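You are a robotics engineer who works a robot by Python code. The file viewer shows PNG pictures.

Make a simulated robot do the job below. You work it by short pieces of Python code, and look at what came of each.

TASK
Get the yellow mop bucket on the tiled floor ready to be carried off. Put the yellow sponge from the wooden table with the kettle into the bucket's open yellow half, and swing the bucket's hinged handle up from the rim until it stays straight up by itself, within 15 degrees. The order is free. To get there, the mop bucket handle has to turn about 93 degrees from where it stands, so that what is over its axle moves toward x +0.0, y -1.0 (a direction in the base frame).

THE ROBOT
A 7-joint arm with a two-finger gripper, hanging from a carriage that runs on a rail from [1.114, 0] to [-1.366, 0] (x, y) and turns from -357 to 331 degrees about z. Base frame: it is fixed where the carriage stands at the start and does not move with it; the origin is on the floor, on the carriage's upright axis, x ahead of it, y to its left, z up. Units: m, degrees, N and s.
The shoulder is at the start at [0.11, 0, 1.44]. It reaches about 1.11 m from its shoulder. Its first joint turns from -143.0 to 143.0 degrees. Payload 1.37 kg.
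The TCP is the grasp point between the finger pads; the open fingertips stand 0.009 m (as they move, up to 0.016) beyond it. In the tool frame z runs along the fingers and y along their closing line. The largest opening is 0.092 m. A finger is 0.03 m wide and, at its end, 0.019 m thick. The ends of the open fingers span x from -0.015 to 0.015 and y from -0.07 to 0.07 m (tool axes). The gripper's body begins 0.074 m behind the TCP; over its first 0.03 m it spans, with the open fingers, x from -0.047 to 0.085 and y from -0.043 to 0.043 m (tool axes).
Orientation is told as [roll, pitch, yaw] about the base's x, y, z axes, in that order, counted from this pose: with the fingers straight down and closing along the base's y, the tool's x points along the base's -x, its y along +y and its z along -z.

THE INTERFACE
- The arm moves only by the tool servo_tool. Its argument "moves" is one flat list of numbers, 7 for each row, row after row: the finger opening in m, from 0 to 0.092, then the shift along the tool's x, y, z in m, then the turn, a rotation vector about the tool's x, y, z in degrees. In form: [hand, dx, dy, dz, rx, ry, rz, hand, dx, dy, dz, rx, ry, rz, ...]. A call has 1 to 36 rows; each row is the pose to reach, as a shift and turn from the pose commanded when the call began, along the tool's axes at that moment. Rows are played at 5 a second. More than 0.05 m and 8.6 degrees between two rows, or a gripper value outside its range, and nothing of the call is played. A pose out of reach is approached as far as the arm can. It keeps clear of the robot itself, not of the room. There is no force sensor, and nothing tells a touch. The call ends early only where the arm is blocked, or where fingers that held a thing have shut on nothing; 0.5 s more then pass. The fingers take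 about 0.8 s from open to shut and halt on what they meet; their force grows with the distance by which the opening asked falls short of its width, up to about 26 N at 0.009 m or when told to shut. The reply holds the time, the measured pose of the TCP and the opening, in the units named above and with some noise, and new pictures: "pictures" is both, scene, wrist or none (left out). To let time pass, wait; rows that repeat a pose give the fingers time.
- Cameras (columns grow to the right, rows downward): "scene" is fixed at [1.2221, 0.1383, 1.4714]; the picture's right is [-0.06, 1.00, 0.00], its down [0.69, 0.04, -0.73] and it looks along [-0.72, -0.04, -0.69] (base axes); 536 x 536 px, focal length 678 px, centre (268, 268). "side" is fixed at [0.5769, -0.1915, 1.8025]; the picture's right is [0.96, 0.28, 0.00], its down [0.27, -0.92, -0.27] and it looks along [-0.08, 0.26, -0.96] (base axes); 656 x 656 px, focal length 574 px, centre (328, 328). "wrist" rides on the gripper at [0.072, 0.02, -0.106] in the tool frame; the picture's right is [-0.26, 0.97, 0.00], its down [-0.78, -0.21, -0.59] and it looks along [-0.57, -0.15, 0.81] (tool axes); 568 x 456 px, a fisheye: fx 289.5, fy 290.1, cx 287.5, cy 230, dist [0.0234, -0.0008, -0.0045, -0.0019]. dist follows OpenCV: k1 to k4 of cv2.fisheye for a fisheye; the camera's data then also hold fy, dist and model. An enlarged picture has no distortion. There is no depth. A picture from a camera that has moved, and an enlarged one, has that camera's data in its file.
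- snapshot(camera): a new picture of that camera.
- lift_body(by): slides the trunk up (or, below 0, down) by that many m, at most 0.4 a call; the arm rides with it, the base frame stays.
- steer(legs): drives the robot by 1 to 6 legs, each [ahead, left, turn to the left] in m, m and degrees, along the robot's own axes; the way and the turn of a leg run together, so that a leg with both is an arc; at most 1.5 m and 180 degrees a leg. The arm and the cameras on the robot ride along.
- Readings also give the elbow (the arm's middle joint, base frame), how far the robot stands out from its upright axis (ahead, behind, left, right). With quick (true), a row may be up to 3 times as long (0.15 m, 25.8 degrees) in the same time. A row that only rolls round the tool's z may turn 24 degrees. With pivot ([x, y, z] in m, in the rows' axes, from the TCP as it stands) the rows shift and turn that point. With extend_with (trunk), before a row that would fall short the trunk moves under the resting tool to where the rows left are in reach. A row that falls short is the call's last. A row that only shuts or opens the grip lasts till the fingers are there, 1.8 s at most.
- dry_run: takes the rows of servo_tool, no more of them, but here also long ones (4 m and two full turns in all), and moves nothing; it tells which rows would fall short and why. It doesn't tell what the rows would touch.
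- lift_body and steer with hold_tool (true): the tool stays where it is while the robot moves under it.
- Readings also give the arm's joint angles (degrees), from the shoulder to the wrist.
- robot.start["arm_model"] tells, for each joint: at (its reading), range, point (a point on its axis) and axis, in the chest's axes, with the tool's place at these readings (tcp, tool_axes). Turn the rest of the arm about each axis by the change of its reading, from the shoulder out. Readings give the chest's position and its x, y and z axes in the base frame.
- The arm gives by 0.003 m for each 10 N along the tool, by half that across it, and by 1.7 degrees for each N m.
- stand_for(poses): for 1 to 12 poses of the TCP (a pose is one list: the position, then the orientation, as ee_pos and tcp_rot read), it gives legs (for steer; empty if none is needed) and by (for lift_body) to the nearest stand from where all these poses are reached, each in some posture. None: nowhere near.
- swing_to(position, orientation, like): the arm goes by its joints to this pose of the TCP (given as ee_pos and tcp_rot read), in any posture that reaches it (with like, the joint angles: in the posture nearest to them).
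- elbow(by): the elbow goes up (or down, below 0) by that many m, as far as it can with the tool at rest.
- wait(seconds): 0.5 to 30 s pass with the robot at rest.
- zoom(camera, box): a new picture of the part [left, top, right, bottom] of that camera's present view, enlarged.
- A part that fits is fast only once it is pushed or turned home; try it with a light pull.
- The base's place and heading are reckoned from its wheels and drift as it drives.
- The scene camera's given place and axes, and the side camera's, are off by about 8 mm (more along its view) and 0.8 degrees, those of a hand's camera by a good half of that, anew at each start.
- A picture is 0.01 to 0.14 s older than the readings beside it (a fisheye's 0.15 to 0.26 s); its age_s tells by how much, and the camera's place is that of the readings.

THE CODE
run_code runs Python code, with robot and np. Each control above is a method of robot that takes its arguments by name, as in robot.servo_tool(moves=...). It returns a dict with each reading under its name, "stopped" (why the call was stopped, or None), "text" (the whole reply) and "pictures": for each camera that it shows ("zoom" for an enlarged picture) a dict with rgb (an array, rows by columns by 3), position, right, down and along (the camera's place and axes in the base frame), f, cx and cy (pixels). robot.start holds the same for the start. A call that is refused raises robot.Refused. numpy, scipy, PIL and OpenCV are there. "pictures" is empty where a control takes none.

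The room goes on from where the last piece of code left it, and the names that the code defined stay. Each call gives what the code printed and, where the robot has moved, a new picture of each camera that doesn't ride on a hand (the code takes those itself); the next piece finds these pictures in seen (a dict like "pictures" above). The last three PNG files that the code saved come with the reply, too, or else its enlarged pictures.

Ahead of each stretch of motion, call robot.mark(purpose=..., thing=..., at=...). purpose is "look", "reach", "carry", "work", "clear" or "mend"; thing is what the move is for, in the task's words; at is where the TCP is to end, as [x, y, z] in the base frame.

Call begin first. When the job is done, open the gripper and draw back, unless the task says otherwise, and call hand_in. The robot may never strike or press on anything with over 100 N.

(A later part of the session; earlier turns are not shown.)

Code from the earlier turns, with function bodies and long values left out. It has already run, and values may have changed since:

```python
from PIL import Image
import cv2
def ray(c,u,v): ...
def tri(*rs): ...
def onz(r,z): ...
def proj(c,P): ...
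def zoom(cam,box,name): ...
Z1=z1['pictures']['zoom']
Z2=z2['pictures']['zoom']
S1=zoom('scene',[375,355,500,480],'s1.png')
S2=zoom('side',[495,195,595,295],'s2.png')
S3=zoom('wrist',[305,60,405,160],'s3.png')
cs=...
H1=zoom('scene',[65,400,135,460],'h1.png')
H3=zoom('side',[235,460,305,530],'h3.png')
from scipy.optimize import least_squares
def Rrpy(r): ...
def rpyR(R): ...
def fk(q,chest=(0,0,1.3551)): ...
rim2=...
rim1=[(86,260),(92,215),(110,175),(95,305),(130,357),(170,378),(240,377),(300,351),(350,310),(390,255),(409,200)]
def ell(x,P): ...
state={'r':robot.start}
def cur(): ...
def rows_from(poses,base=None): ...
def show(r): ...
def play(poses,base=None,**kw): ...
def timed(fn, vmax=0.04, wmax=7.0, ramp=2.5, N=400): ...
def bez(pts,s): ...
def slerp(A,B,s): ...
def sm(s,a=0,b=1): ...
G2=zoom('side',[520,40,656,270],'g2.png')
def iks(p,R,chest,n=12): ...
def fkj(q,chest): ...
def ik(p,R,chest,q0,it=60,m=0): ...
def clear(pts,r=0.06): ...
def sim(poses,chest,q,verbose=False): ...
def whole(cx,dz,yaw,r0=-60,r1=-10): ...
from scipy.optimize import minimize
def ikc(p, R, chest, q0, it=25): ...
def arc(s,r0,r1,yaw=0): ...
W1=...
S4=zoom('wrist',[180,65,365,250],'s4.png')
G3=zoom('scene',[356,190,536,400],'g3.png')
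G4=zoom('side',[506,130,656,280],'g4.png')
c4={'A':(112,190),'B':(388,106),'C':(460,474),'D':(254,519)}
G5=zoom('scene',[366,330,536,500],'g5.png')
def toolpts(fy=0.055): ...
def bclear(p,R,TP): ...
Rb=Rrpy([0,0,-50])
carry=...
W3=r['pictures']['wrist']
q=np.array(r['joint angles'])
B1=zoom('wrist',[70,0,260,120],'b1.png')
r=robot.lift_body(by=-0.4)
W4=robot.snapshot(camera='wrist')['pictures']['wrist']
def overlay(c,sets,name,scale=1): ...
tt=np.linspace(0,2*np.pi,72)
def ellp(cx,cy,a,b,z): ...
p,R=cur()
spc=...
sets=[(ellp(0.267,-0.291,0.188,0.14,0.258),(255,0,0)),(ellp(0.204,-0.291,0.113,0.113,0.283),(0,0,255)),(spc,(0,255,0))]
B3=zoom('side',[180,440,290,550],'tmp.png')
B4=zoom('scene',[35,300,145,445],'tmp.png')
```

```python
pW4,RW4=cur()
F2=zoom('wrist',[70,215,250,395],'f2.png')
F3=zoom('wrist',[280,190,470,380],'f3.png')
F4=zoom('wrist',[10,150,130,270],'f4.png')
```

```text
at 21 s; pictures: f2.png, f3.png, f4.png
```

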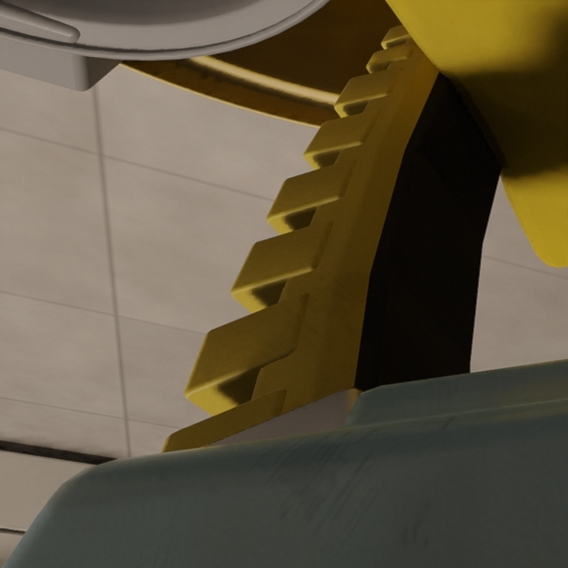

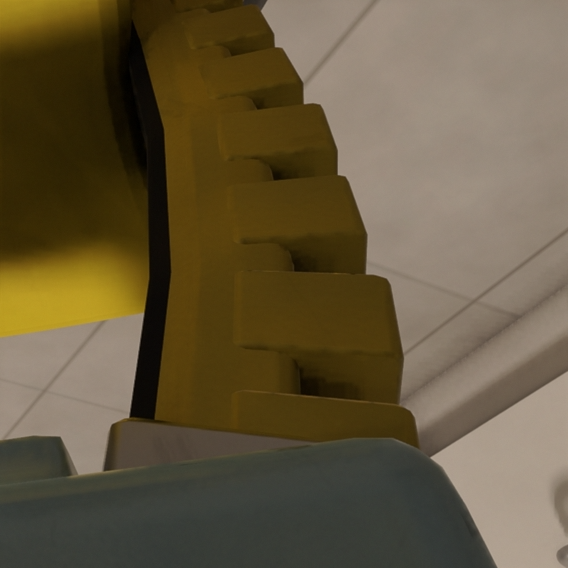

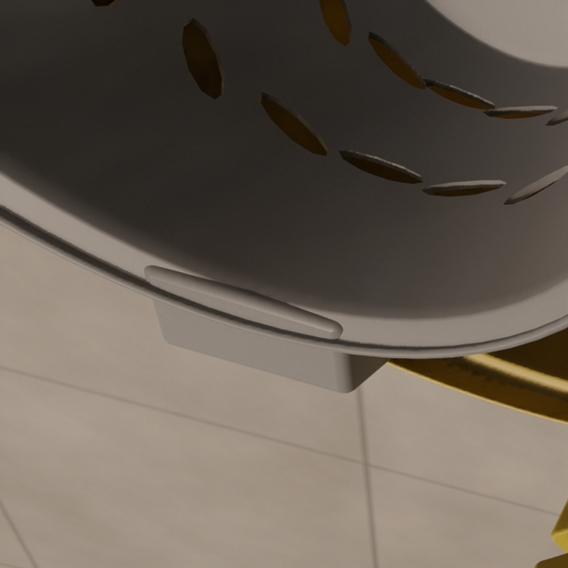

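```python
# nominal wrist camera frame in the tool
def camR(c): return np.stack([c['right'],c['down'],c['along']],1)
TS=(np.array([0.7767,0.1819,1.2148]),Rrpy([0,0,0])); TA=(np.array([0.823,0.2802,0.9754]),Rrpy([0.1,0,10.1])); TG=(np.array([0.8226,0.2808,0.8961]),Rrpy([-0.2,-0.2,10.2]))
TC=(np.array([0.555,-0.293,0.7496]),Rrpy([-0.2,0.1,-50.1])); TB=(pW4,RW4)
def corr(c,kind,x,T=None):
    c=dict(c); d=x[{'scene':0,'side':6,'wrist':12}[kind]:][:6]
    if kind=='wrist': dp=T[1]@d[:3]; dR=cv2.Rodrigues(T[1]@d[3:])[0]
    else: dp=d[:3]; dR=cv2.Rodrigues(d[3:].copy())[0]
    c['position']=np.array(c['position'])+dp
    for k in ('right','down','along'): c[k]=dR@np.array(c[k])
    return c
V={'S1':(S1,'scene',None),'S2':(S2,'side',None),'S3':(S3,'wrist',TS),'S4':(S4,'wrist',TA),'Z1':(Z1,'scene',None),'Z2':(Z2,'side',None),'B1':(B1,'wrist',TC),'F4':(F4,'wrist',TB),
   'F2':(F2,'wrist',TB),'F3':(F3,'wrist',TB),'G2':(G2,'side',TS),'G3':(G3,'scene',TA),'G4':(G4,'side',TA),'G5':(G5,'scene',TG),'B3':(B3,'side',TB),'B4':(B4,'scene',TB)}
static={k:[('S1',cs[k][0],4),('S2',cs[k][1],4),('S3',cs[k][2],4),('S4',c4[k],5)] for k in cs}
static.update({'tab':[('Z1',(200,389),2),('Z2',(559,418),2),('B1',(528,403),2)],'hend':[('Z1',(194,403),3),('Z2',(570,430),3),('B1',(538,412),3)],
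 't1':[('Z1',(267,30),2),('Z2',(24,299),2),('B1',(77,209),2)],'t2':[('Z1',(318,31),2),('Z2',(50,232),2),('B1',(67,133),2)],
 't3':[('Z1',(408,115),2),('Z2',(235,126),2),('B1',(211,23),2)],'t4':[('Z1',(402,154),2),('Z2',(301,146),2),('B1',(283,66),2)],
 't5':[('Z1',(131,106),2),('Z2',(110,496),2),('B1',(218,406),2),('F4',(165,342),4)],'t6':[('Z1',(118,145),2),('Z2',(177,516),2),('B1',(270,429),2),('F4',(349,392),4)]})
toolp={'led':([0,-0.043,-0.09],[('G2',(557,426),3,1),('G3',(244,252),3,1),('G4',(343,406),3,1),('G5',(140,63),3,1)]),
 's1':([0.007,-0.043,-0.078],[('G2',(528,459),3,1),('G4',(312,430),3,1),('G3',(235,287),3,1),('G5',(126,102),3,1),('B4',(278,222),3,-1),('B3',(405,324),3,-1)]),
 's2':([-0.007,-0.043,-0.078],[('G2',(577,461),3,1),('G4',(365,434),3,1),('G3',(249,323),3,1),('G5',(142,147),3,1),('B4',(248,234),3,-1),('B3',(413,351),5,-1)])}
pairs=[((186,393),(402,354)),((208,332),(387,278)),((232,291),(366,235)),((255,243),(345,177)),((267,218),(336,149)),((287,179),(320,104)),((284,391),(236,391)),((168,436),(410,408)),((308,293),(238,271))]
for i,(a,b) in enumerate(pairs): toolp['f%d'%i]=([0.014,-0.045,-0.05],[('F2',a,4,1),('F3',b,4,-1)])
def BA():
    sk=list(static); tk=list(toolp)
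    x0=np.r_[np.zeros(18),np.concatenate([tri(*[ray(V[v][0],*uv) for v,uv,_ in static[k]])[0] for k in sk]),np.concatenate([toolp[k][0] for k in tk])]
    def f(x):
        C={k:corr(v[0],v[1],x,v[2]) for k,v in V.items()}
        o=[x[:18]/np.r_[[0.006]*3,[0.009]*3,[0.006]*3,[0.009]*3,[0.004]*3,[0.005]*3]]; i=18
        for k in sk:
            P=x[i:i+3]; i+=3
            for v,uv,s in static[k]: o.append((proj(C[v],P)[0]-uv)/s)
        for k in tk:
            P=x[i:i+3]; i+=3
            for v,uv,s,sg in toolp[k][1]: T=V[v][2]; o.append((proj(C[v],T[0]+T[1]@(P*[1,sg,1]))[0]-uv)/s)
            if k[0]=='f': o.append([(P[0]-0.0145)/0.001])
            else: o.append([(P[1]+0.043)/0.001])
        j=18+3*len(sk); o.append([(x[j+3]+x[j+6])/0.001])
        return np.concatenate(o)
    s=least_squares(f,x0,loss='soft_l1'); x=s.x
    print('rms',np.sqrt((s.fun**2).mean()),np.abs(s.fun).max()); print(x[:18].reshape(3,6))
    return x[:18],dict(zip(sk+tk,x[18:].reshape(-1,3)))
XC,PTS=BA()
for k,v in PTS.items(): print(k,v)
Z1c=corr(Z1,'scene',XC);Z2c=corr(Z2,'side',XC);B1c=corr(B1,'wrist',XC,TC);W4c=corr(W4,'wrist',XC,TB)
rimB=[(330,82),(380,115),(440,170),(490,235),(520,300),(533,360),(515,432),(470,466),(420,477),(360,468),(310,447)]
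rimW=[(341,0),(365,40),(383,80),(389,120),(386,160),(100,242),(140,257)]
wrW=[(172,0),(184,40),(189,90),(184,140),(140,209),(100,229),(70,230),(20,203)]
wr2=[(366,315),(358,370),(325,435),(345,240),(48,320),(205,484),(205,155)]
wrB=[(379,300),(365,370),(310,411),(150,315),(93,160),(110,88),(170,59),(330,170)]
rs=[ray(Z1c,*a) for a in rim1]+[ray(Z2c,*a) for a in rim2]+[ray(B1c,*a) for a in rimB]+[ray(W4c,*a) for a in rimW]
s=least_squares(lambda x:ell(x,np.array([onz(r_,x[5]) for r_ in rs])),[0.27,-0.29,0.19,0.145,0,0.258],loss='soft_l1',f_scale=0.001); RIM=s.x; print('rim',s.x,s.fun)
rs=[ray(Z2c,*a) for a in wr2]+[ray(B1c,*a) for a in wrB]+[ray(W4c,*a) for a in wrW]
s=least_squares(lambda x:np.linalg.norm(np.array([onz(r_,x[3]) for r_ in rs])[:,:2]-x[:2],axis=1)-x[2],[0.2,-0.29,0.11,0.28],loss='soft_l1',f_scale=0.001); WR=s.x; print('wringer',s.x,s.fun)
```

```text
rms 0.6506980009165743 2.9444620260840795
[[ 0.002  -0.0017  0.0069 -0.0054 -0.0024  0.0024]
 [ 0.0015  0.001  -0.0005 -0.0071 -0.002  -0.0076]
 [-0.0011  0.0065  0.0021 -0.0035 -0.0007 -0.0029]]
A [0.7845 0.2431 0.9096]
B [0.7743 0.3015 0.9105]
C [0.8645 0.3172 0.9105]
D [0.8745 0.2598 0.9085]
tab [ 0.4632 -0.2987  0.2605]
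hend [ 0.4729 -0.3037  0.2539]
t1 [ 0.0847 -0.3224  0.2932]
t2 [ 0.0859 -0.2751  0.2939]
t3 [ 0.1857 -0.1708  0.2907]
t4 [ 0.2356 -0.1702  0.2943]
t5 [ 0.1858 -0.4285  0.2882]
t6 [ 0.2338 -0.4279  0.2879]
led [ 0.0064 -0.0409 -0.1031]
s1 [ 0.008  -0.0413 -0.0843]
s2 [-0.0083 -0.0409 -0.0854]
f0 [ 0.0145 -0.0441 -0.0706]
f1 [ 0.0146 -0.0461 -0.0631]
f2 [ 0.0144 -0.0465 -0.0574]
f3 [ 0.0146 -0.0475 -0.0494]
f4 [ 0.0145 -0.0482 -0.0447]
f5 [ 0.0145 -0.0494 -0.0364]
f6 [ 0.0148 -0.0301 -0.0721]
f7 [ 0.0148 -0.0426 -0.0754]
f8 [ 0.0147 -0.0335 -0.0596]
rim [ 0.2742 -0.2987  0.1868  0.1385 -0.014   0.2659] [ 0.0007  0.0015 -0.0009 -0.0014 -0.0011 -0.0005 -0.0016 -0.0026 -0.0023
 -0.0003  0.0007  0.0015  0.002   0.0014  0.0017  0.0014  0.0001 -0.0008
  0.0038  0.0003 -0.0019  0.0003  0.0015  0.0009  0.0001  0.0001  0.0005
 -0.0001 -0.0002 -0.0012 -0.0017 -0.0008 -0.0007  0.0012  0.0012 -0.0011
  0.0003  0.0007 -0.0004  0.0014 -0.0004  0.0006 -0.0001 -0.0002 -0.0017
 -0.0025]
wringer [ 0.2103 -0.299   0.1108  0.2905] [-0.      0.0021  0.006  -0.0039 -0.0005 -0.0004 -0.     -0.0002 -0.0004
  0.0006 -0.0008  0.0017  0.0025 -0.0002 -0.0042  0.0008 -0.     -0.0002
  0.0007 -0.0016 -0.0002  0.0018 -0.0014]
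at 21 s; pictures: none, as the robot has not moved
```

```python
sh=np.array([0.006,-0.008,0.007])
def tp(fy):
    T=toolpts(fy); T[-4]=[0.077,0.028,-0.114,0.019]; return T
for yaw in (-60,-55,-50,-45):
    R=Rrpy([0,0,yaw]); TP=tp(0.052)
    f=lambda x:-min(bclear(np.array([x[0]+x[2]*(0.3-z),x[1]+x[3]*(0.3-z),z])-sh,R,TP) for z in np.arange(0.31,0.124,-0.006))
    x0=np.array([0.388,-0.302,-0.07,0])
    s=minimize(f,x0,method='Nelder-Mead',options={'xatol':3e-4,'fatol':1e-5,'initial_simplex':np.r_[[x0],x0+np.diag([0.004,0.005,0.03,0.03])]}); print(yaw,s.x,-s.fun)
    x=s.x; print([round(bclear(np.array([x[0]+x[2]*(0.3-z),x[1]+x[3]*(0.3-z),z])-sh,R,TP),3) for z in np.arange(0.31,0.09,-0.015)])
for z in (0.13,0.12,0.11): print(z,ik(np.array([0.376,-0.302,z]),Rb,(-0.0893,0,0.9558),[47,10,-4,8,-9,-21,17]))
print(robot.dry_run(moves=rows_from([(0.052,[0.388,-0.302,0.3],Rb),(0.052,[0.382,-0.302,0.2],Rb),(0.052,[0.376,-0.302,0.125],Rb)]))['text'])
```

```text
-60 [ 0.39   -0.3005 -0.0758  0.0095] 0.0070517360952482185
[np.float64(0.017), np.float64(0.014), np.float64(0.007), np.float64(0.007), np.float64(0.007), np.float64(0.007), np.float64(0.007), np.float64(0.007), np.float64(0.007), np.float64(0.007), np.float64(0.007), np.float64(0.007), np.float64(0.007), np.float64(0.005), np.float64(-0.004)]
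-55 [ 0.3895 -0.2981 -0.0722  0.0202] 0.00728689952799887
[np.float64(0.016), np.float64(0.015), np.float64(0.007), np.float64(0.008), np.float64(0.007), np.float64(0.007), np.float64(0.007), np.float64(0.007), np.float64(0.007), np.float64(0.007), np.float64(0.007), np.float64(0.007), np.float64(0.007), np.float64(0.005), np.float64(-0.004)]
-50 [ 0.3898 -0.2907 -0.0772 -0.011 ] 0.00742235516304764
[np.float64(0.016), np.float64(0.014), np.float64(0.007), np.float64(0.007), np.float64(0.007), np.float64(0.007), np.float64(0.007), np.float64(0.007), np.float64(0.007), np.float64(0.007), np.float64(0.007), np.float64(0.007), np.float64(0.007), np.float64(0.004), np.float64(-0.005)]
-45 [ 0.388  -0.2988 -0.0731  0.0201] 0.007429738215965227
[np.float64(0.011), np.float64(0.009), np.float64(0.007), np.float64(0.008), np.float64(0.008), np.float64(0.008), np.float64(0.008), np.float64(0.008), np.float64(0.008), np.float64(0.008), np.float64(0.007), np.float64(0.007), np.float64(0.007), np.float64(0.003), np.float64(-0.006)]
0.13 (array([ 48.3261,   9.0017,  -4.0904,   9.8776,  -7.9267, -22.3175,
         8.5309]), np.float64(2.8168952067961014e-05))
0.12 (array([ 48.2263,   9.802 ,  -3.89  ,   8.2021,  -7.6356, -20.883 ,
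         9.1382]), np.float64(2.4825715319431357e-05))
0.11 (array([ 48.0118,  10.8535,  -3.6487,   6.1149,  -7.3085, -19.1435,
         9.8895]), np.float64(0.00015224266163462257))
every row is in reach
at 21 s; pictures: scene, side
```

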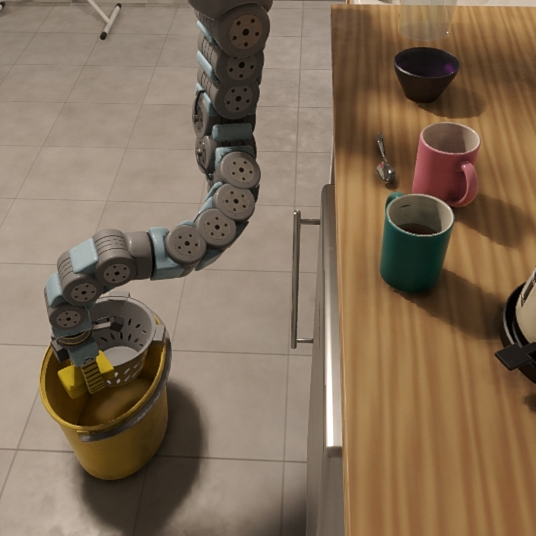

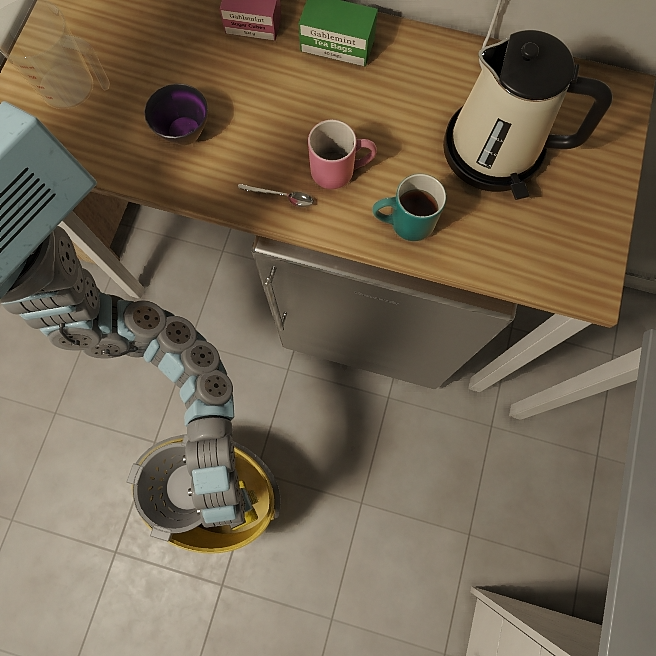

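```python
robot.mark(purpose='carry',thing='yellow sponge',at=[0.376,-0.299,0.133])
p0,Rc=cur(); Rb=Rrpy([0,0,-50])
def line(z): return np.array([0.3893-0.078*(0.3-z),-0.299,z])
def down(s):
    z=p0[2]+(0.133-p0[2])*s; k=min(1,(p0[2]-z)/0.04); k=1-(1-k)**2
    return (0.052,line(z)+(p0-line(p0[2]))*(1-k),slerp(Rc,Rb,k))
path=timed(down,vmax=0.025,ramp=2)
r=play(path,pictures='wrist'); W5=r['pictures']['wrist']; Image.fromarray(W5['rgb']).save('w5.png')
B5=zoom('scene',[20,280,200,490],'b5.png')
```

```text
{'stopped': None, 'time_s': 23.9, 'ee_pos': [0.3762, -0.2984, 0.1331], 'tcp_rot': [-0.2, 0.0, -50.2], 'width': 0.0541, 'joint angles': [82.1, 9.0, -19.2, 4.5, -40.6, -19.5, 12.0], 'elbow': [0.2393, -0.1881, 0.5306], 'chest position': [-0.0885, -0.0008, 0.9553], 'trunk travel left (down, up)': [-0.032, 0.549]}
at 24 s; pictures: scene, side, w5.png, b5.png
```

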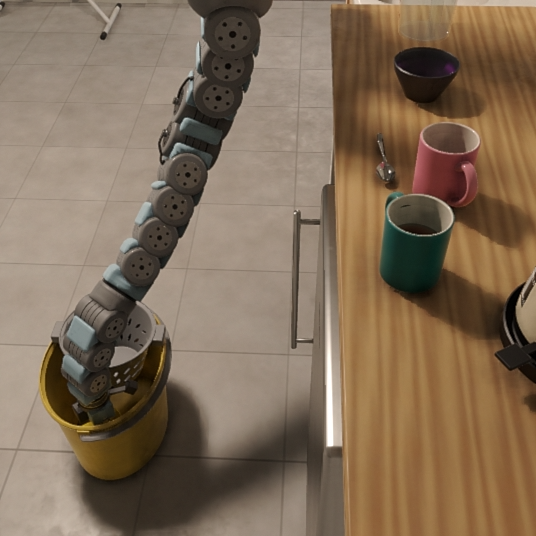

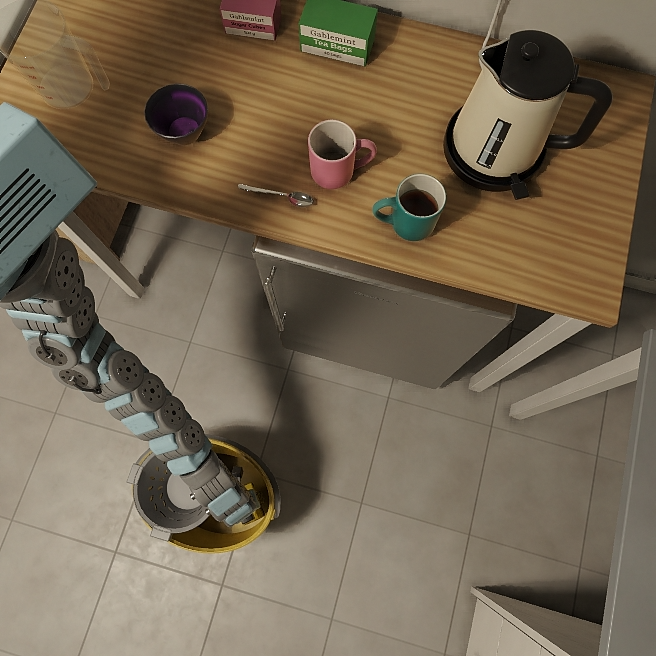

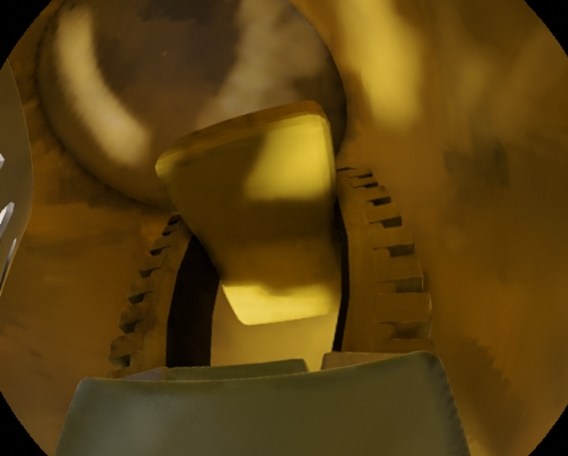

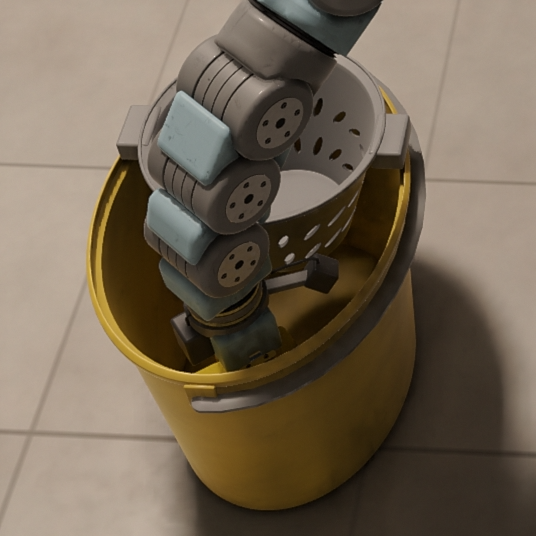

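```python
robot.mark(purpose='clear',thing='yellow sponge',at=[0.388,-0.295,0.32])
p0,Rc=cur()
def up(s):
    z=p0[2]+(0.32-p0[2])*s
    return (0.071-0.016*sm(s,0.0,0.35),line(z)+(p0-line(p0[2]))*(1-s)+np.array([-0.003,0.004,0])*sm(s,0.8,1),slerp(Rc,Rb,s))
path=[(0.071,p0,Rc)]+timed(up,vmax=0.03,ramp=2)
r=play(path,pictures='wrist'); W6=r['pictures']['wrist']; Image.fromarray(W6['rgb']).save('w6.png'); T6=cur()
B6=zoom('scene',[20,280,200,490],'b6.png')
```

```text
{'stopped': None, 'time_s': 26.5, 'ee_pos': [0.387, -0.2953, 0.3199], 'tcp_rot': [-0.1, 0.0, -49.8], 'width': 0.0556, 'joint angles': [68.5, 3.4, -28.9, 21.1, -57.1, -32.3, -13.7], 'elbow': [0.2873, -0.0953, 0.6039], 'chest position': [-0.0885, -0.0007, 0.9548], 'trunk travel left (down, up)': [-0.032, 0.549]}
at 27 s; pictures: scene, side, w6.png, b6.png
```

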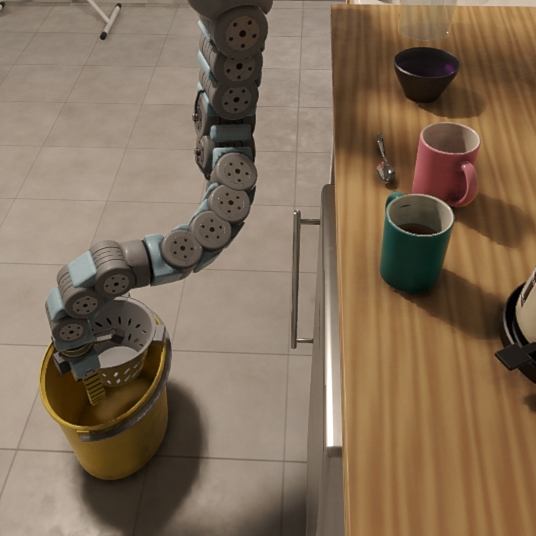

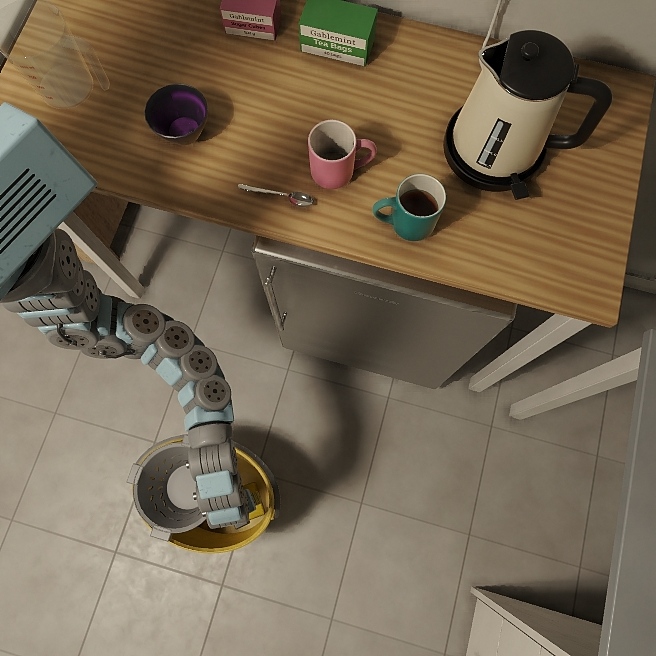

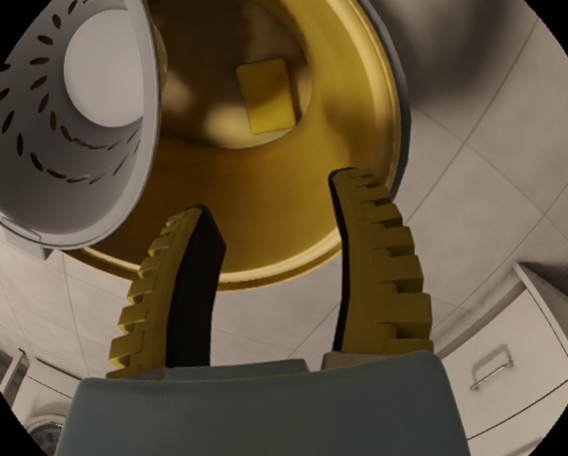

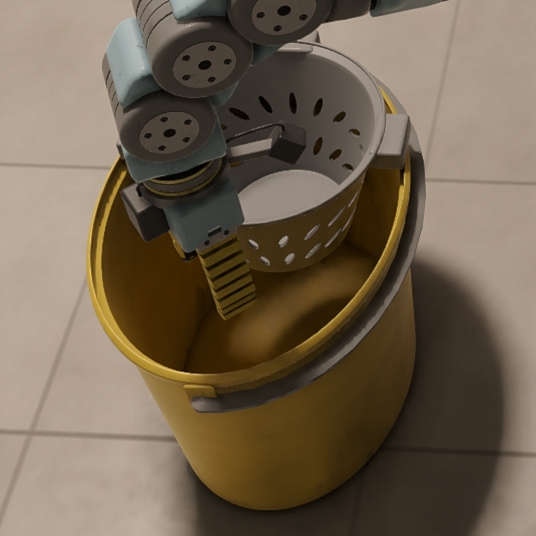

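```python
W6c=corr(W6,'wrist',XC,T6)
print('sponge',[onz(ray(W6c,*a),0.04) for a in [(237,67),(285,58),(295,127),(251,134)]])
def ontoolx(c,T,uv,x=0.014):
    o,d=ray(c,*uv); o=T[1].T@(o-T[0]); d=T[1].T@d; return o+d*(x-o[0])/d[0]
print(np.array([ontoolx(W6c,T6,a) for a in [(338,168),(329,176),(337,215),(342,255),(341,300),(334,350),(372,169),(206,208),(186,255),(172,300),(168,365)]]))
W1c=corr(W1,'wrist',XC,TA)
print(np.array([ontoolx(W1c,TA,a) for a in [(398,162),(388,168),(338,348),(431,167),(158,226)]]))
H4=zoom('scene',[115,340,195,420],'h4.png')
H5=zoom('side',[150,420,230,480],'h5.png')
H6=zoom('wrist',[310,0,450,200],'h6.png')
```

```text
sponge [array([ 0.3159, -0.2741,  0.04  ]), array([ 0.3668, -0.2395,  0.04  ]), array([ 0.4181, -0.318 ,  0.04  ]), array([ 0.3677, -0.3519,  0.04  ])]
[[ 0.014   0.0353  0.0151]
 [ 0.014   0.0303  0.0093]
 [ 0.014   0.0292 -0.0213]
 [ 0.014   0.0278 -0.0419]
 [ 0.014   0.0251 -0.0582]
 [ 0.014   0.0218 -0.072 ]
 [ 0.014   0.0492  0.0069]
 [ 0.014  -0.0278  0.0079]
 [ 0.014  -0.0282 -0.0253]
 [ 0.014  -0.027  -0.0477]
 [ 0.014  -0.0211 -0.0716]]
[[ 0.014   0.0602  0.008 ]
 [ 0.014   0.0543  0.0044]
 [ 0.014   0.0215 -0.0718]
 [ 0.014   0.0714 -0.0023]
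 [ 0.014  -0.054   0.0023]]
at 27 s; pictures: h4.png, h5.png, h6.png
```

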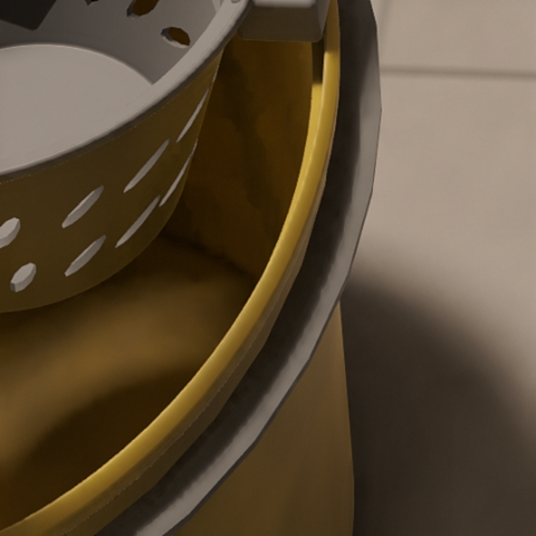

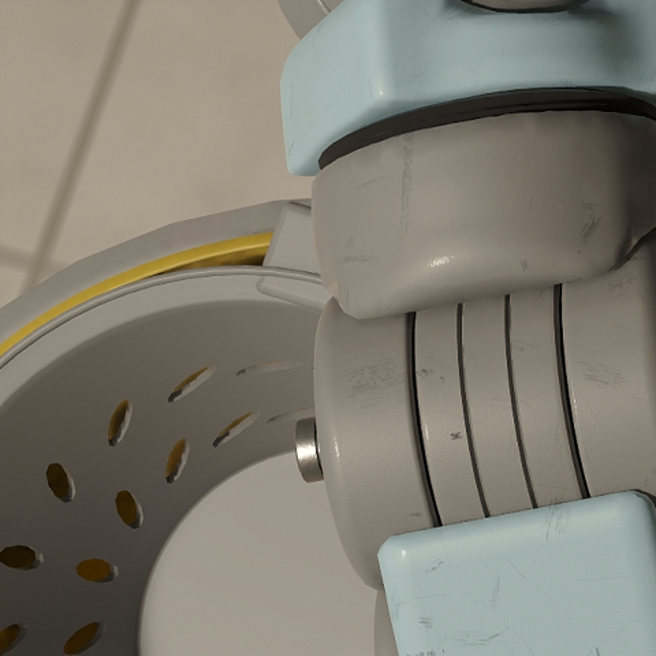

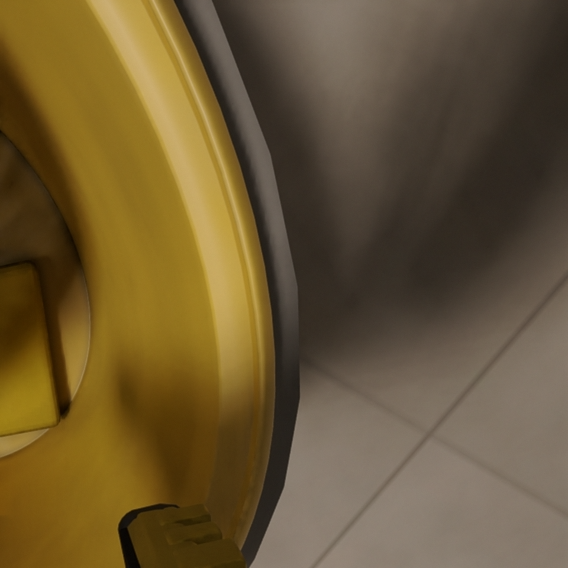

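```python
ch=(-0.0885,0,0.955); p0,Rc=cur(); q0=np.array(state['r']['joint angles'])
Hc=np.array([0.276,-0.157,0.245])
for roll in (-55,-60,-65):
    Rh=Rrpy([roll,0,0]); pp=Hc-Rh[:,2]*0.055-Rh[:,1]*0.008
    reach=timed(lambda s:(0.055-0.007*s,bez([p0,[0.36,-0.21,0.335],[0.29,-0.10,0.325],pp],s),slerp(Rc,Rh,s)),vmax=0.035,wmax=7.5)
    q=q0.copy(); cm=(9,'')
    for h,p,R in reach:
        q,e=ik(p,R,ch,q); c=clear(fkj(q,ch)[2]); cm=min(cm,c)
        if roll==-60: print(p,rpyR(R).round(0),q.round(0),round(e,4),c)
    print(roll,len(reach),cm,robot.dry_run(moves=rows_from(reach))['text'])
    for sg in (1,-1):
        qq=q.copy(); v0=None; o=[]
        for i in range(40):
            v=np.linalg.svd(fkj(qq,ch)[3])[2][-1]
            v=v*(sg*np.sign(v[0]) if v0 is None else np.sign(v@v0)); v0=v
            qq,e=ik(p,R,ch,qq+5*v)
            if i%8==7: print('   ',qq.round(0),round(e,4),clear(fkj(qq,ch)[2]))
```

```text
-55 12 (0.03, 'fh') every row is in reach
    [  34.   -9.  -30.   21. -131.  -17.   15.] 0.0 (0.035, 'fridge')
    [  55.  -13.  -33.   20. -162.  -13.   28.] 0.0 (0.025, 'fridge')
    [  56.  -14.  -33.   20. -164.  -13.   30.] 0.0 (0.024, 'table')
    [  56.  -14.  -33.   20. -164.  -13.   30.] 0.0 (0.024, 'table')
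    [  56.  -14.  -33.   20. -164.  -13.   30.] 0.0 (0.024, 'table')
    [-15.  -4. -10.  25. -74. -32.  10.] 0.0 (0.048, 'fh')
    [-33.  -5.   1.  26. -49. -39.  20.] 0.0 (0.049, 'fh')
    [-33.  -5.   1.  26. -49. -39.  20.] 0.0 (0.049, 'fh')
    [-33.  -5.   1.  26. -49. -39.  20.] 0.0 (0.049, 'fh')
    [-33.  -5.   1.  26. -49. -39.  20.] 0.0 (0.049, 'fh')
[ 0.3837 -0.2854  0.3215] [ -2.  -1. -48.] [ 65.   3. -29.  22. -60. -32. -15.] 0.0 (0.131, 'table')
[ 0.3761 -0.265   0.3241] [ -7.  -3. -44.] [ 58.   2. -29.  23. -65. -31. -17.] 0.0 (0.11, 'fh')
[ 0.365  -0.2393  0.326 ] [-12.  -4. -40.] [ 49.   1. -30.  25. -70. -29. -18.] 0.0001 (0.084, 'fh')
[ 0.3527 -0.2139  0.3264] [-18.  -6. -35.] [ 41.  -1. -30.  26. -76. -28. -18.] 0.0001 (0.065, 'fh')
[ 0.3398 -0.1896  0.3252] [-24.  -6. -30.] [ 33.  -2. -30.  27. -81. -27. -15.] 0.0001 (0.059, 'fh')
[ 0.3266 -0.1673  0.3224] [-30.  -7. -25.] [ 27.  -3. -29.  27. -86. -25. -11.] 0.0001 (0.048, 'fh')
[ 0.3138 -0.1478  0.3179] [-36.  -6. -20.] [ 21.  -4. -29.  26. -90. -25.  -6.] 0.0001 (0.035, 'fh')
[ 0.3019 -0.1318  0.3117] [-42.  -6. -15.] [ 16.  -5. -27.  26. -95. -25.  -0.] 0.0001 (0.029, 'fh')
[ 0.2915 -0.12    0.3037] [-48.  -4. -10.] [ 12.  -5. -26.  24. -99. -25.   5.] 0.0001 (0.022, 'fh')
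[ 0.2829 -0.1134  0.2938] [-53.  -3.  -5.] [  10.   -5.  -24.   23. -102.  -25.   10.] 0.0001 (0.028, 'fh')
[ 0.2779 -0.1124  0.2845] [-58.  -1.  -2.] [   9.   -5.  -22.   22. -104.  -25.   14.] 0.0 (0.03, 'fridge')
[ 0.276  -0.1134  0.2794] [-60.   0.   0.] [   9.   -5.  -20.   21. -105.  -26.   16.] 0.0 (0.032, 'fridge')
-60 12 (0.022, 'fh') every row is in reach
    [  34.   -8.  -27.   19. -134.  -20.   23.] 0.0 (0.026, 'fridge')
    [  56.  -13.  -30.   18. -164.  -15.   35.] 0.0 (0.02, 'fridge')
    [  56.  -13.  -30.   18. -164.  -15.   35.] 0.0 (0.02, 'fridge')
    [  56.  -13.  -30.   18. -164.  -15.   35.] 0.0 (0.02, 'fridge')
    [  56.  -13.  -30.   18. -164.  -15.   35.] 0.0 (0.02, 'fridge')
    [-17.  -4. -10.  23. -77. -33.  16.] 0.0 (0.041, 'fridge')
    [-35.  -4.  -0.  24. -54. -39.  23.] 0.0 (0.047, 'fh')
    [-35.  -4.  -0.  24. -54. -39.  23.] 0.0 (0.047, 'fh')
    [-35.  -4.  -0.  24. -54. -39.  23.] 0.0 (0.047, 'fh')
    [-35.  -4.  -0.  24. -54. -39.  23.] 0.0 (0.047, 'fh')
-65 13 (0.016, 'fh') every row is in reach
    [  33.   -7.  -25.   17. -136.  -22.   30.] 0.0 (0.019, 'fridge')
    [  56.  -12.  -27.   16. -164.  -18.   40.] 0.0001 (0.013, 'fridge')
    [  56.  -12.  -27.   16. -164.  -18.   40.] 0.0 (0.013, 'fridge')
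    [  56.  -12.  -27.   16. -164.  -18.   40.] 0.0 (0.013, 'fridge')
    [  56.  -12.  -27.   16. -164.  -18.   40.] 0.0 (0.013, 'fridge')
    [-18.  -3.  -9.  21. -79. -34.  22.] 0.0 (0.033, 'fridge')
    [-36.  -3.  -1.  22. -57. -39.  26.] 0.0 (0.039, 'fridge')
    [-36.  -3.  -1.  22. -57. -39.  26.] 0.0 (0.039, 'fridge')
    [-36.  -3.  -1.  22. -57. -39.  26.] 0.0 (0.039, 'fridge')
    [-36.  -3.  -1.  22. -57. -39.  26.] 0.0 (0.039, 'fridge')
at 27 s; pictures: scene, side
```

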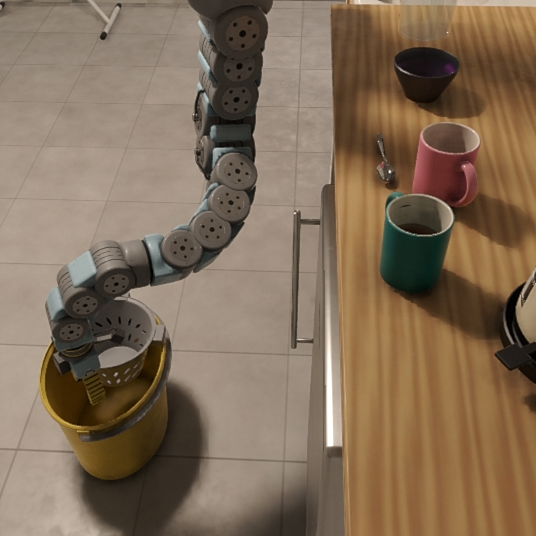

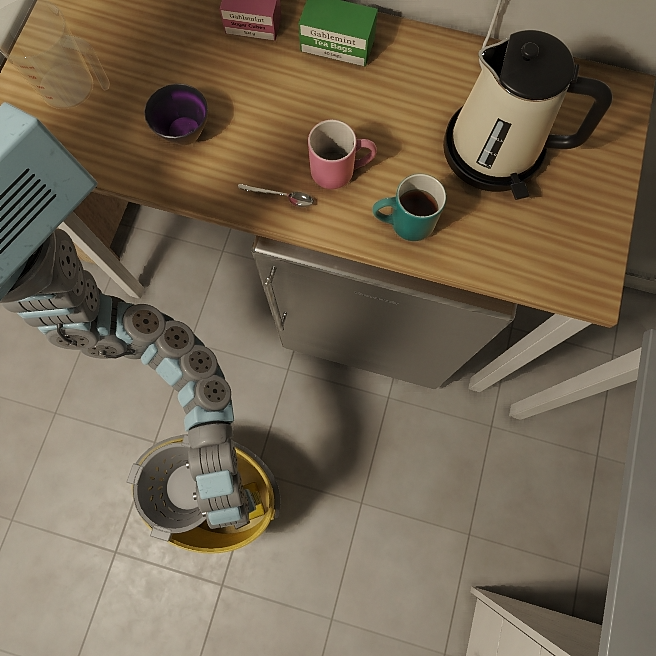

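```python
Rh=Rrpy([-60,0,4]); pp=Hc-Rh[:,2]*0.045-Rh[:,1]*0.006+[-0.002,0,0]
reach=timed(lambda s:(0.055-0.009*s,bez([p0,[0.35,-0.22,0.333],[0.28,-0.11,0.318],pp],s),Rrpy([-60*s**1.25,0,-49.8+53.8*(1-(1-s)**1.4)])),vmax=0.035,wmax=7.8)
q=q0.copy(); cm=(9,'')
for h,p,R in reach:
    q,e=ik(p,R,ch,q); c=clear(fkj(q,ch)[2]); cm=min(cm,c); print(p,rpyR(R).round(0),round(e,4),c,p+R@[0,0.045,0.008])
d=robot.dry_run(moves=rows_from(reach)); print(d['text'])
if d['text'].startswith('every') and cm[0]>0.03:
    robot.mark(purpose='reach',thing='mop bucket handle',at=[0.274,-0.16,0.25])
    r=play(reach,pictures='wrist'); W7=r['pictures']['wrist']; Image.fromarray(W7['rgb']).save('w7.png'); T7=cur()
    H7=zoom('wrist',[130,40,430,340],'h7.png'); H8=zoom('scene',[125,305,235,415],'h8.png')
```

```text
[ 0.3828 -0.2869  0.3212] [ -1.   0. -47.] 0.0 (0.131, 'table') [ 0.4156 -0.2563  0.3125]
[ 0.3741 -0.2701  0.3231] [ -4.   0. -42.] 0.0 (0.121, 'fh') [ 0.4037 -0.237   0.3123]
[ 0.3625 -0.2489  0.3243] [ -8.   0. -36.] 0.0 (0.102, 'fh') [ 0.388  -0.2136  0.3104]
[ 0.3504 -0.2277  0.3243] [-12.   0. -30.] 0.0 (0.082, 'fh') [ 0.3716 -0.1911  0.307 ]
[ 0.3381 -0.2069  0.3229] [-17.   0. -25.] 0.0 (0.069, 'fh') [ 0.355  -0.1699  0.3022]
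[ 0.3258 -0.1871  0.3204] [-22.   0. -19.] 0.0 (0.067, 'fh') [ 0.3387 -0.1506  0.2961]
[ 0.3139 -0.1687  0.3165] [-27.   0. -14.] 0.0001 (0.061, 'fh') [ 0.3229 -0.1336  0.2887]
[ 0.3026 -0.1523  0.3113] [-33.   0. -10.] 0.0001 (0.054, 'fh') [ 0.3083 -0.1194  0.2801]
[ 0.2923 -0.1385  0.3047] [-39.   0.  -6.] 0.0002 (0.051, 'fh') [ 0.2953 -0.1087  0.2702]
[ 0.2835 -0.1281  0.2966] [-45.   0.  -2.] 0.0 (0.047, 'fh') [ 0.2843 -0.102   0.259 ]
[ 0.2766 -0.1218  0.2869] [-52.   0.   1.] 0.0 (0.052, 'fh') [ 0.276  -0.1001  0.2466]
[ 0.2727 -0.1204  0.2778] [-57.   0.   3.] 0.0001 (0.053, 'fridge') [ 0.2717 -0.1027  0.2356]
[ 0.2715 -0.1211  0.2727] [-60.   0.   4.] 0.0 (0.053, 'fridge') [ 0.2704 -0.1056  0.2297]
every row is in reach
{'stopped': None, 'time_s': 29.6, 'ee_pos': [0.272, -0.1228, 0.2731], 'tcp_rot': [-59.9, -0.1, 4.2], 'width': 0.0468, 'joint angles': [7.0, -5.9, -19.0, 21.5, -102.5, -24.2, 14.4], 'elbow': [0.0584, 0.1476, 0.496], 'chest position': [-0.0879, -0.0001, 0.9557], 'trunk travel left (down, up)': [-0.032, 0.549]}
at 30 s; pictures: scene, side, w7.png, h7.png, h8.png
```

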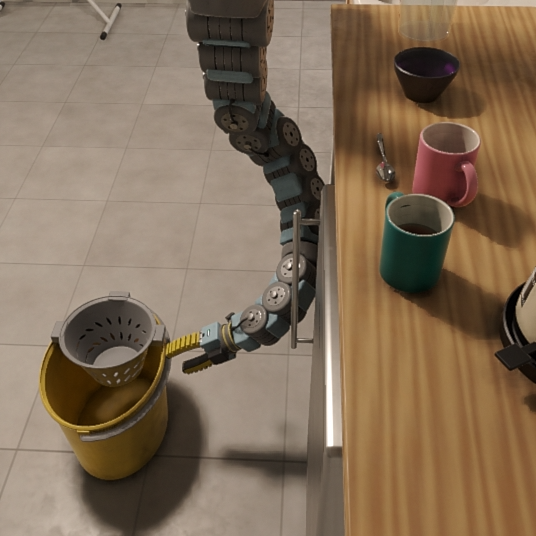

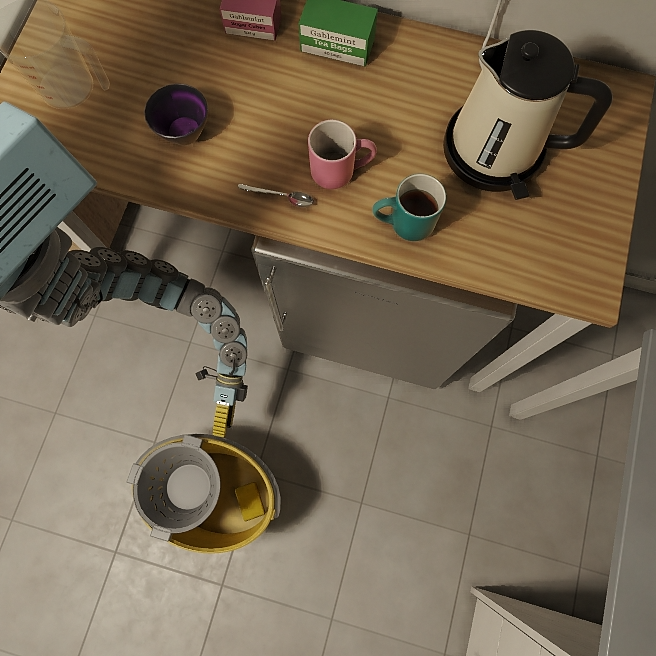

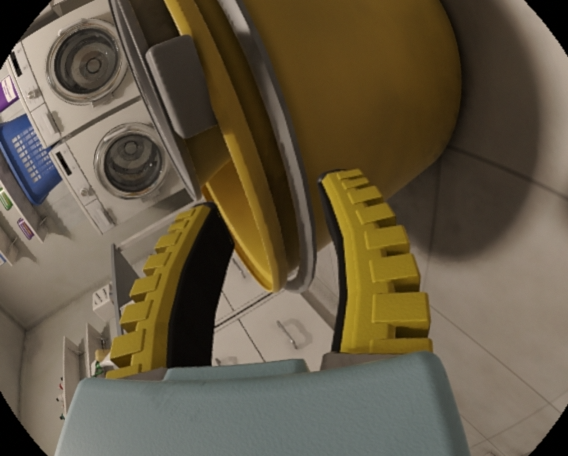

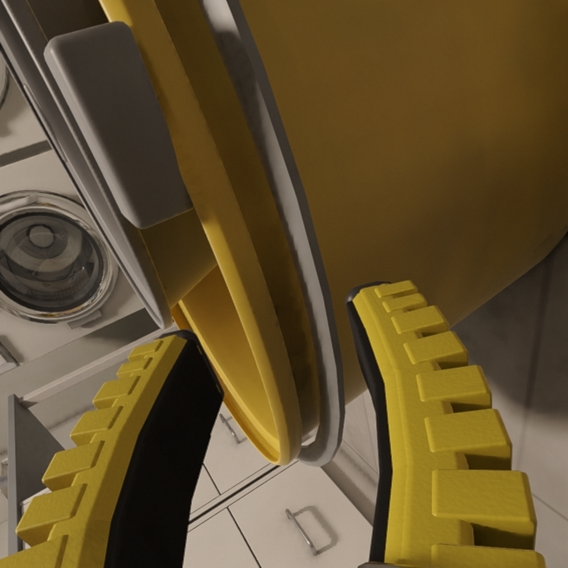

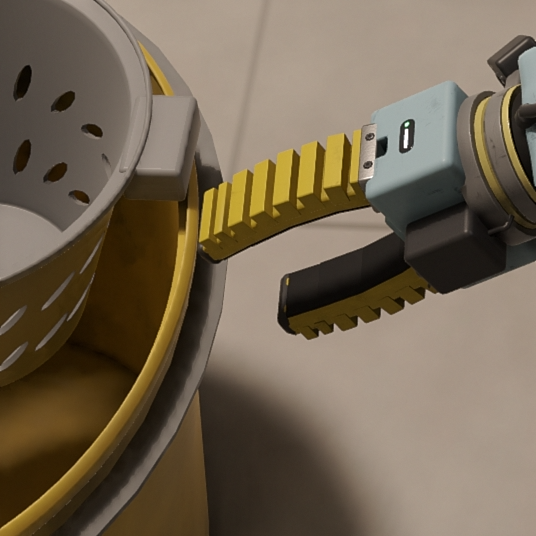

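```python
H9=zoom('side',[170,365,280,475],'h9.png')
H10=zoom('wrist',[230,130,350,250],'h10.png')
H11=zoom('wrist',[250,225,330,305],'h11.png')
```

```text
at 30 s; pictures: h9.png, h10.png, h11.png
```

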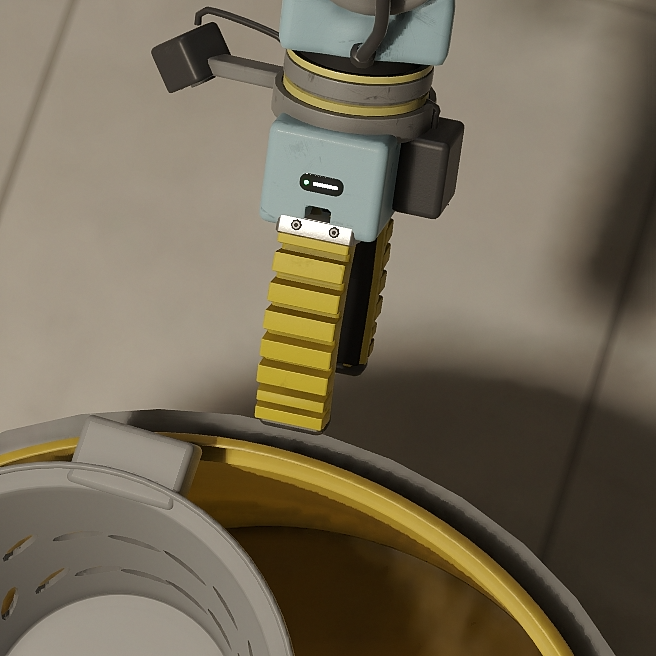

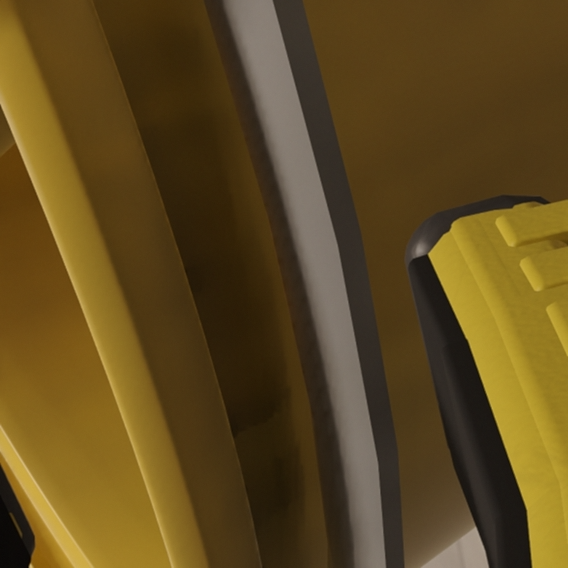

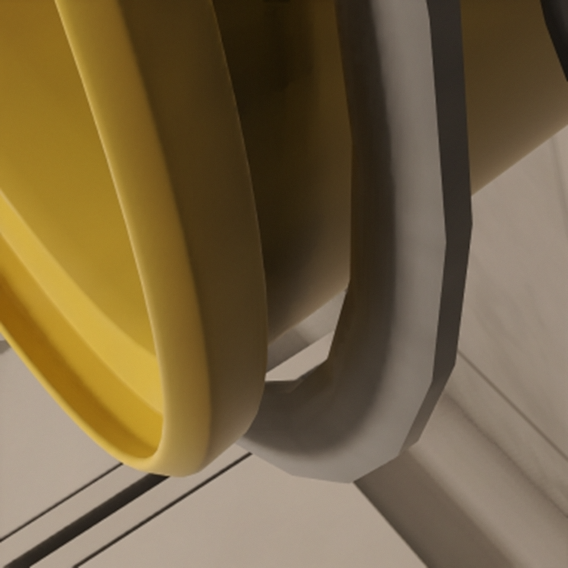

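```python
V.update({'H7':(H7,'wrist',T7),'H8':(H8,'scene',T7),'H9':(H9,'side',T7)})
static['t3']+=[('H7',(51,43),4),('H8',(195,98),3),('H9',(92,417),3)]
static['t4']+=[('H7',(137,222),4),('H8',(180,171),3),('H9',(191,446),3)]
toolp['led'][1].extend([('H8',(407,124),2,1),('H9',(306,182),2,1)])
toolp['s1'][1].extend([('H8',(370,137),2,1),('H9',(296,225),2,1)])
toolp['s2'][1].extend([('H8',(368,165),2,1),('H9',(334,232),2,1)])
XC,PTS=BA()
for k in ('tab','hend','t1','t2','t3','t4','t5','t6'): print(k,PTS[k])
Z1c=corr(Z1,'scene',XC);Z2c=corr(Z2,'side',XC);B1c=corr(B1,'wrist',XC,TC);W4c=corr(W4,'wrist',XC,TB)
H10c=corr(H10,'wrist',XC,T7);H11c=corr(H11,'wrist',XC,T7);H7c=corr(H7,'wrist',XC,T7);H9c=corr(H9,'side',XC);H4c=corr(H4,'scene',XC);H6c=corr(H6,'wrist',XC,T6);H3c=corr(H3,'side',XC);H1c=corr(H1,'scene',XC)
def cross(rays,cam,poly):
    # the point on each ray that falls on a polyline (v as a function of u) seen by cam
    poly=np.array(sorted(poly)); out=[]
    for o,d in rays:
        t=np.linspace(0.1,0.3,801); P=o+t[:,None]*d; uv=proj(cam,P); e=uv[:,1]-np.interp(uv[:,0],poly[:,0],poly[:,1]); i=np.argmax(e>0); out.append(P[i])
    return np.array(out)
hs=[(160,410),(235,415),(315,431),(390,459),(465,497),(533,552),(585,612),(615,656),(70,417),(0,432)]
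rims=[(0,452),(78,438),(200,434),(280,447),(360,474),(430,510),(490,556),(540,610),(570,656)]
print('upper outer',cross([ray(H10c,*a) for a in [(273,0),(305,125),(338,250),(357,350),(377,458),(386,567)]]+[ray(H11c,445,243)]+[ray(H7c,226,0)],H9c,hs))
print('lower outer',cross([ray(H10c,*a) for a in [(303,0),(358,235),(395,450),(403,567)]]+[ray(H11c,472,222)]+[ray(H7c,238,0)],H9c,hs))
print('lip low',cross([ray(H10c,*a) for a in [(92,0),(150,170),(200,330),(240,470),(260,567)]],H9c,rims))
print('lip top',cross([ray(H10c,*a) for a in [(15,0),(75,170),(140,350),(205,567)]],H9c,rims))
for z in (0.243,0.247,0.25): print('inner sil',np.array([onz(ray(H10c,*a),z) for a in [(205,0),(262,200),(295,330),(314,430)]]))
rs=[ray(Z1c,*a) for a in rim1]+[ray(Z2c,*a) for a in rim2]+[ray(B1c,*a) for a in rimB]+[ray(W4c,*a) for a in rimW]
s=least_squares(lambda x:ell(x,np.array([onz(r_,x[5]) for r_ in rs])),[0.27,-0.29,0.19,0.145,0,0.258],loss='soft_l1',f_scale=0.001); RIM=s.x; print('rim',s.x)
print('hinge',tri(ray(H1c,137,335),ray(H3c,395,525)),tri(ray(H1c,140,279),ray(H3c,360,513)))
W7c=corr(W7,'wrist',XC,T7)
print('lower finger',np.array([ontoolx(H10c,T7,a) for a in [(440,212),(407,262),(452,460),(487,567),(545,198)]]))
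print('upper finger',np.array([ontoolx(H7c,T7,a) for a in [(183,331),(188,342),(150,425),(120,490)]]))
```

```text
rms 0.6526588220038928 2.766190909626971
[[ 0.0005 -0.002   0.0071 -0.0068 -0.0051  0.0005]
 [ 0.0022  0.0009 -0.0012 -0.0072 -0.0014 -0.0074]
 [-0.0018  0.0061  0.0039 -0.0038 -0.0004 -0.003 ]]
tab [ 0.463  -0.2995  0.2575]
hend [ 0.4726 -0.3045  0.2508]
t1 [ 0.0831 -0.3233  0.2888]
t2 [ 0.0841 -0.2758  0.2891]
t3 [ 0.185  -0.1711  0.2865]
t4 [ 0.232  -0.1707  0.2866]
t5 [ 0.1855 -0.4294  0.2858]
t6 [ 0.2336 -0.4287  0.2856]
upper outer [[ 0.2435 -0.1514  0.2394]
 [ 0.2578 -0.1502  0.2396]
 [ 0.274  -0.1491  0.2396]
 [ 0.2895 -0.15    0.2395]
 [ 0.3089 -0.1516  0.2394]
 [ 0.3332 -0.1558  0.2399]
 [ 0.3439 -0.1578  0.2404]
 [ 0.1859 -0.1655  0.2401]]
lower outer [[ 0.2448 -0.1512  0.236 ]
 [ 0.2733 -0.1489  0.2365]
 [ 0.3093 -0.1515  0.2364]
 [ 0.3357 -0.1562  0.2369]
 [ 0.3433 -0.1576  0.2369]
 [ 0.1866 -0.1649  0.2369]]
lip low [[ 0.2397 -0.1631  0.2551]
 [ 0.2596 -0.1608  0.2554]
 [ 0.2827 -0.1609  0.2554]
 [ 0.3079 -0.1629  0.2553]
 [ 0.3304 -0.1671  0.2555]]
lip top [[ 0.2368 -0.1639  0.2631]
 [ 0.2559 -0.1615  0.2638]
 [ 0.2813 -0.1611  0.2638]
 [ 0.3232 -0.1657  0.2642]]
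inner sil [[ 0.244  -0.1609  0.243 ]
 [ 0.2691 -0.1595  0.243 ]
 [ 0.2889 -0.1597  0.243 ]
 [ 0.3076 -0.162   0.243 ]]
inner sil [[ 0.2406 -0.1518  0.247 ]
 [ 0.2641 -0.1505  0.247 ]
 [ 0.2825 -0.1507  0.247 ]
 [ 0.3    -0.1529  0.247 ]]
inner sil [[ 0.2381 -0.145   0.25  ]
 [ 0.2603 -0.1438  0.25  ]
 [ 0.2778 -0.144   0.25  ]
 [ 0.2943 -0.146   0.25  ]]
rim [ 0.2737 -0.2993  0.1874  0.1387 -0.0121  0.2635]
hinge (array([ 0.4729, -0.3004,  0.2485]), [0.0004, 0.0004]) (array([ 0.4637, -0.2991,  0.2618]), [0.0003, 0.0003])
lower finger [[ 0.014   0.0281  0.0139]
 [ 0.014   0.0241  0.0053]
 [ 0.014   0.0246 -0.0266]
 [ 0.014   0.0254 -0.0389]
 [ 0.014   0.038   0.0115]]
upper finger [[ 0.014  -0.0276  0.0124]
 [ 0.014  -0.0241  0.0044]
 [ 0.014  -0.0254 -0.0314]
 [ 0.014  -0.0261 -0.0497]]
at 30 s; pictures: none, as the robot has not moved
```

```python
p0,Rc=cur(); pin=np.array([0.275,-0.1645,0.2485])
robot.mark(purpose='reach',thing='mop bucket handle',at=pin.tolist())
path=timed(lambda s:(0.046,p0+(pin-p0)*s,slerp(Rc,Rrpy([-61,0,2]),s)),vmax=0.018,ramp=2)
r=play(path,pictures='wrist'); W8=r['pictures']['wrist']; T8=cur()
J1=zoom('wrist',[170,90,410,330],'j1.png'); J2=zoom('scene',[125,305,235,415],'j2.png')
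```

```text
{'stopped': None, 'time_s': 31.5, 'ee_pos': [0.2755, -0.1622, 0.2485], 'tcp_rot': [-61.0, 0.0, 2.0], 'width': 0.0468, 'joint angles': [12.3, -4.7, -14.9, 19.9, -97.0, -23.9, 17.0], 'elbow': [0.0729, 0.1166, 0.4778], 'chest position': [-0.0877, 0.0, 0.9557], 'trunk travel left (down, up)': [-0.032, 0.549]}
at 31 s; pictures: scene, side, j1.png, j2.png
```

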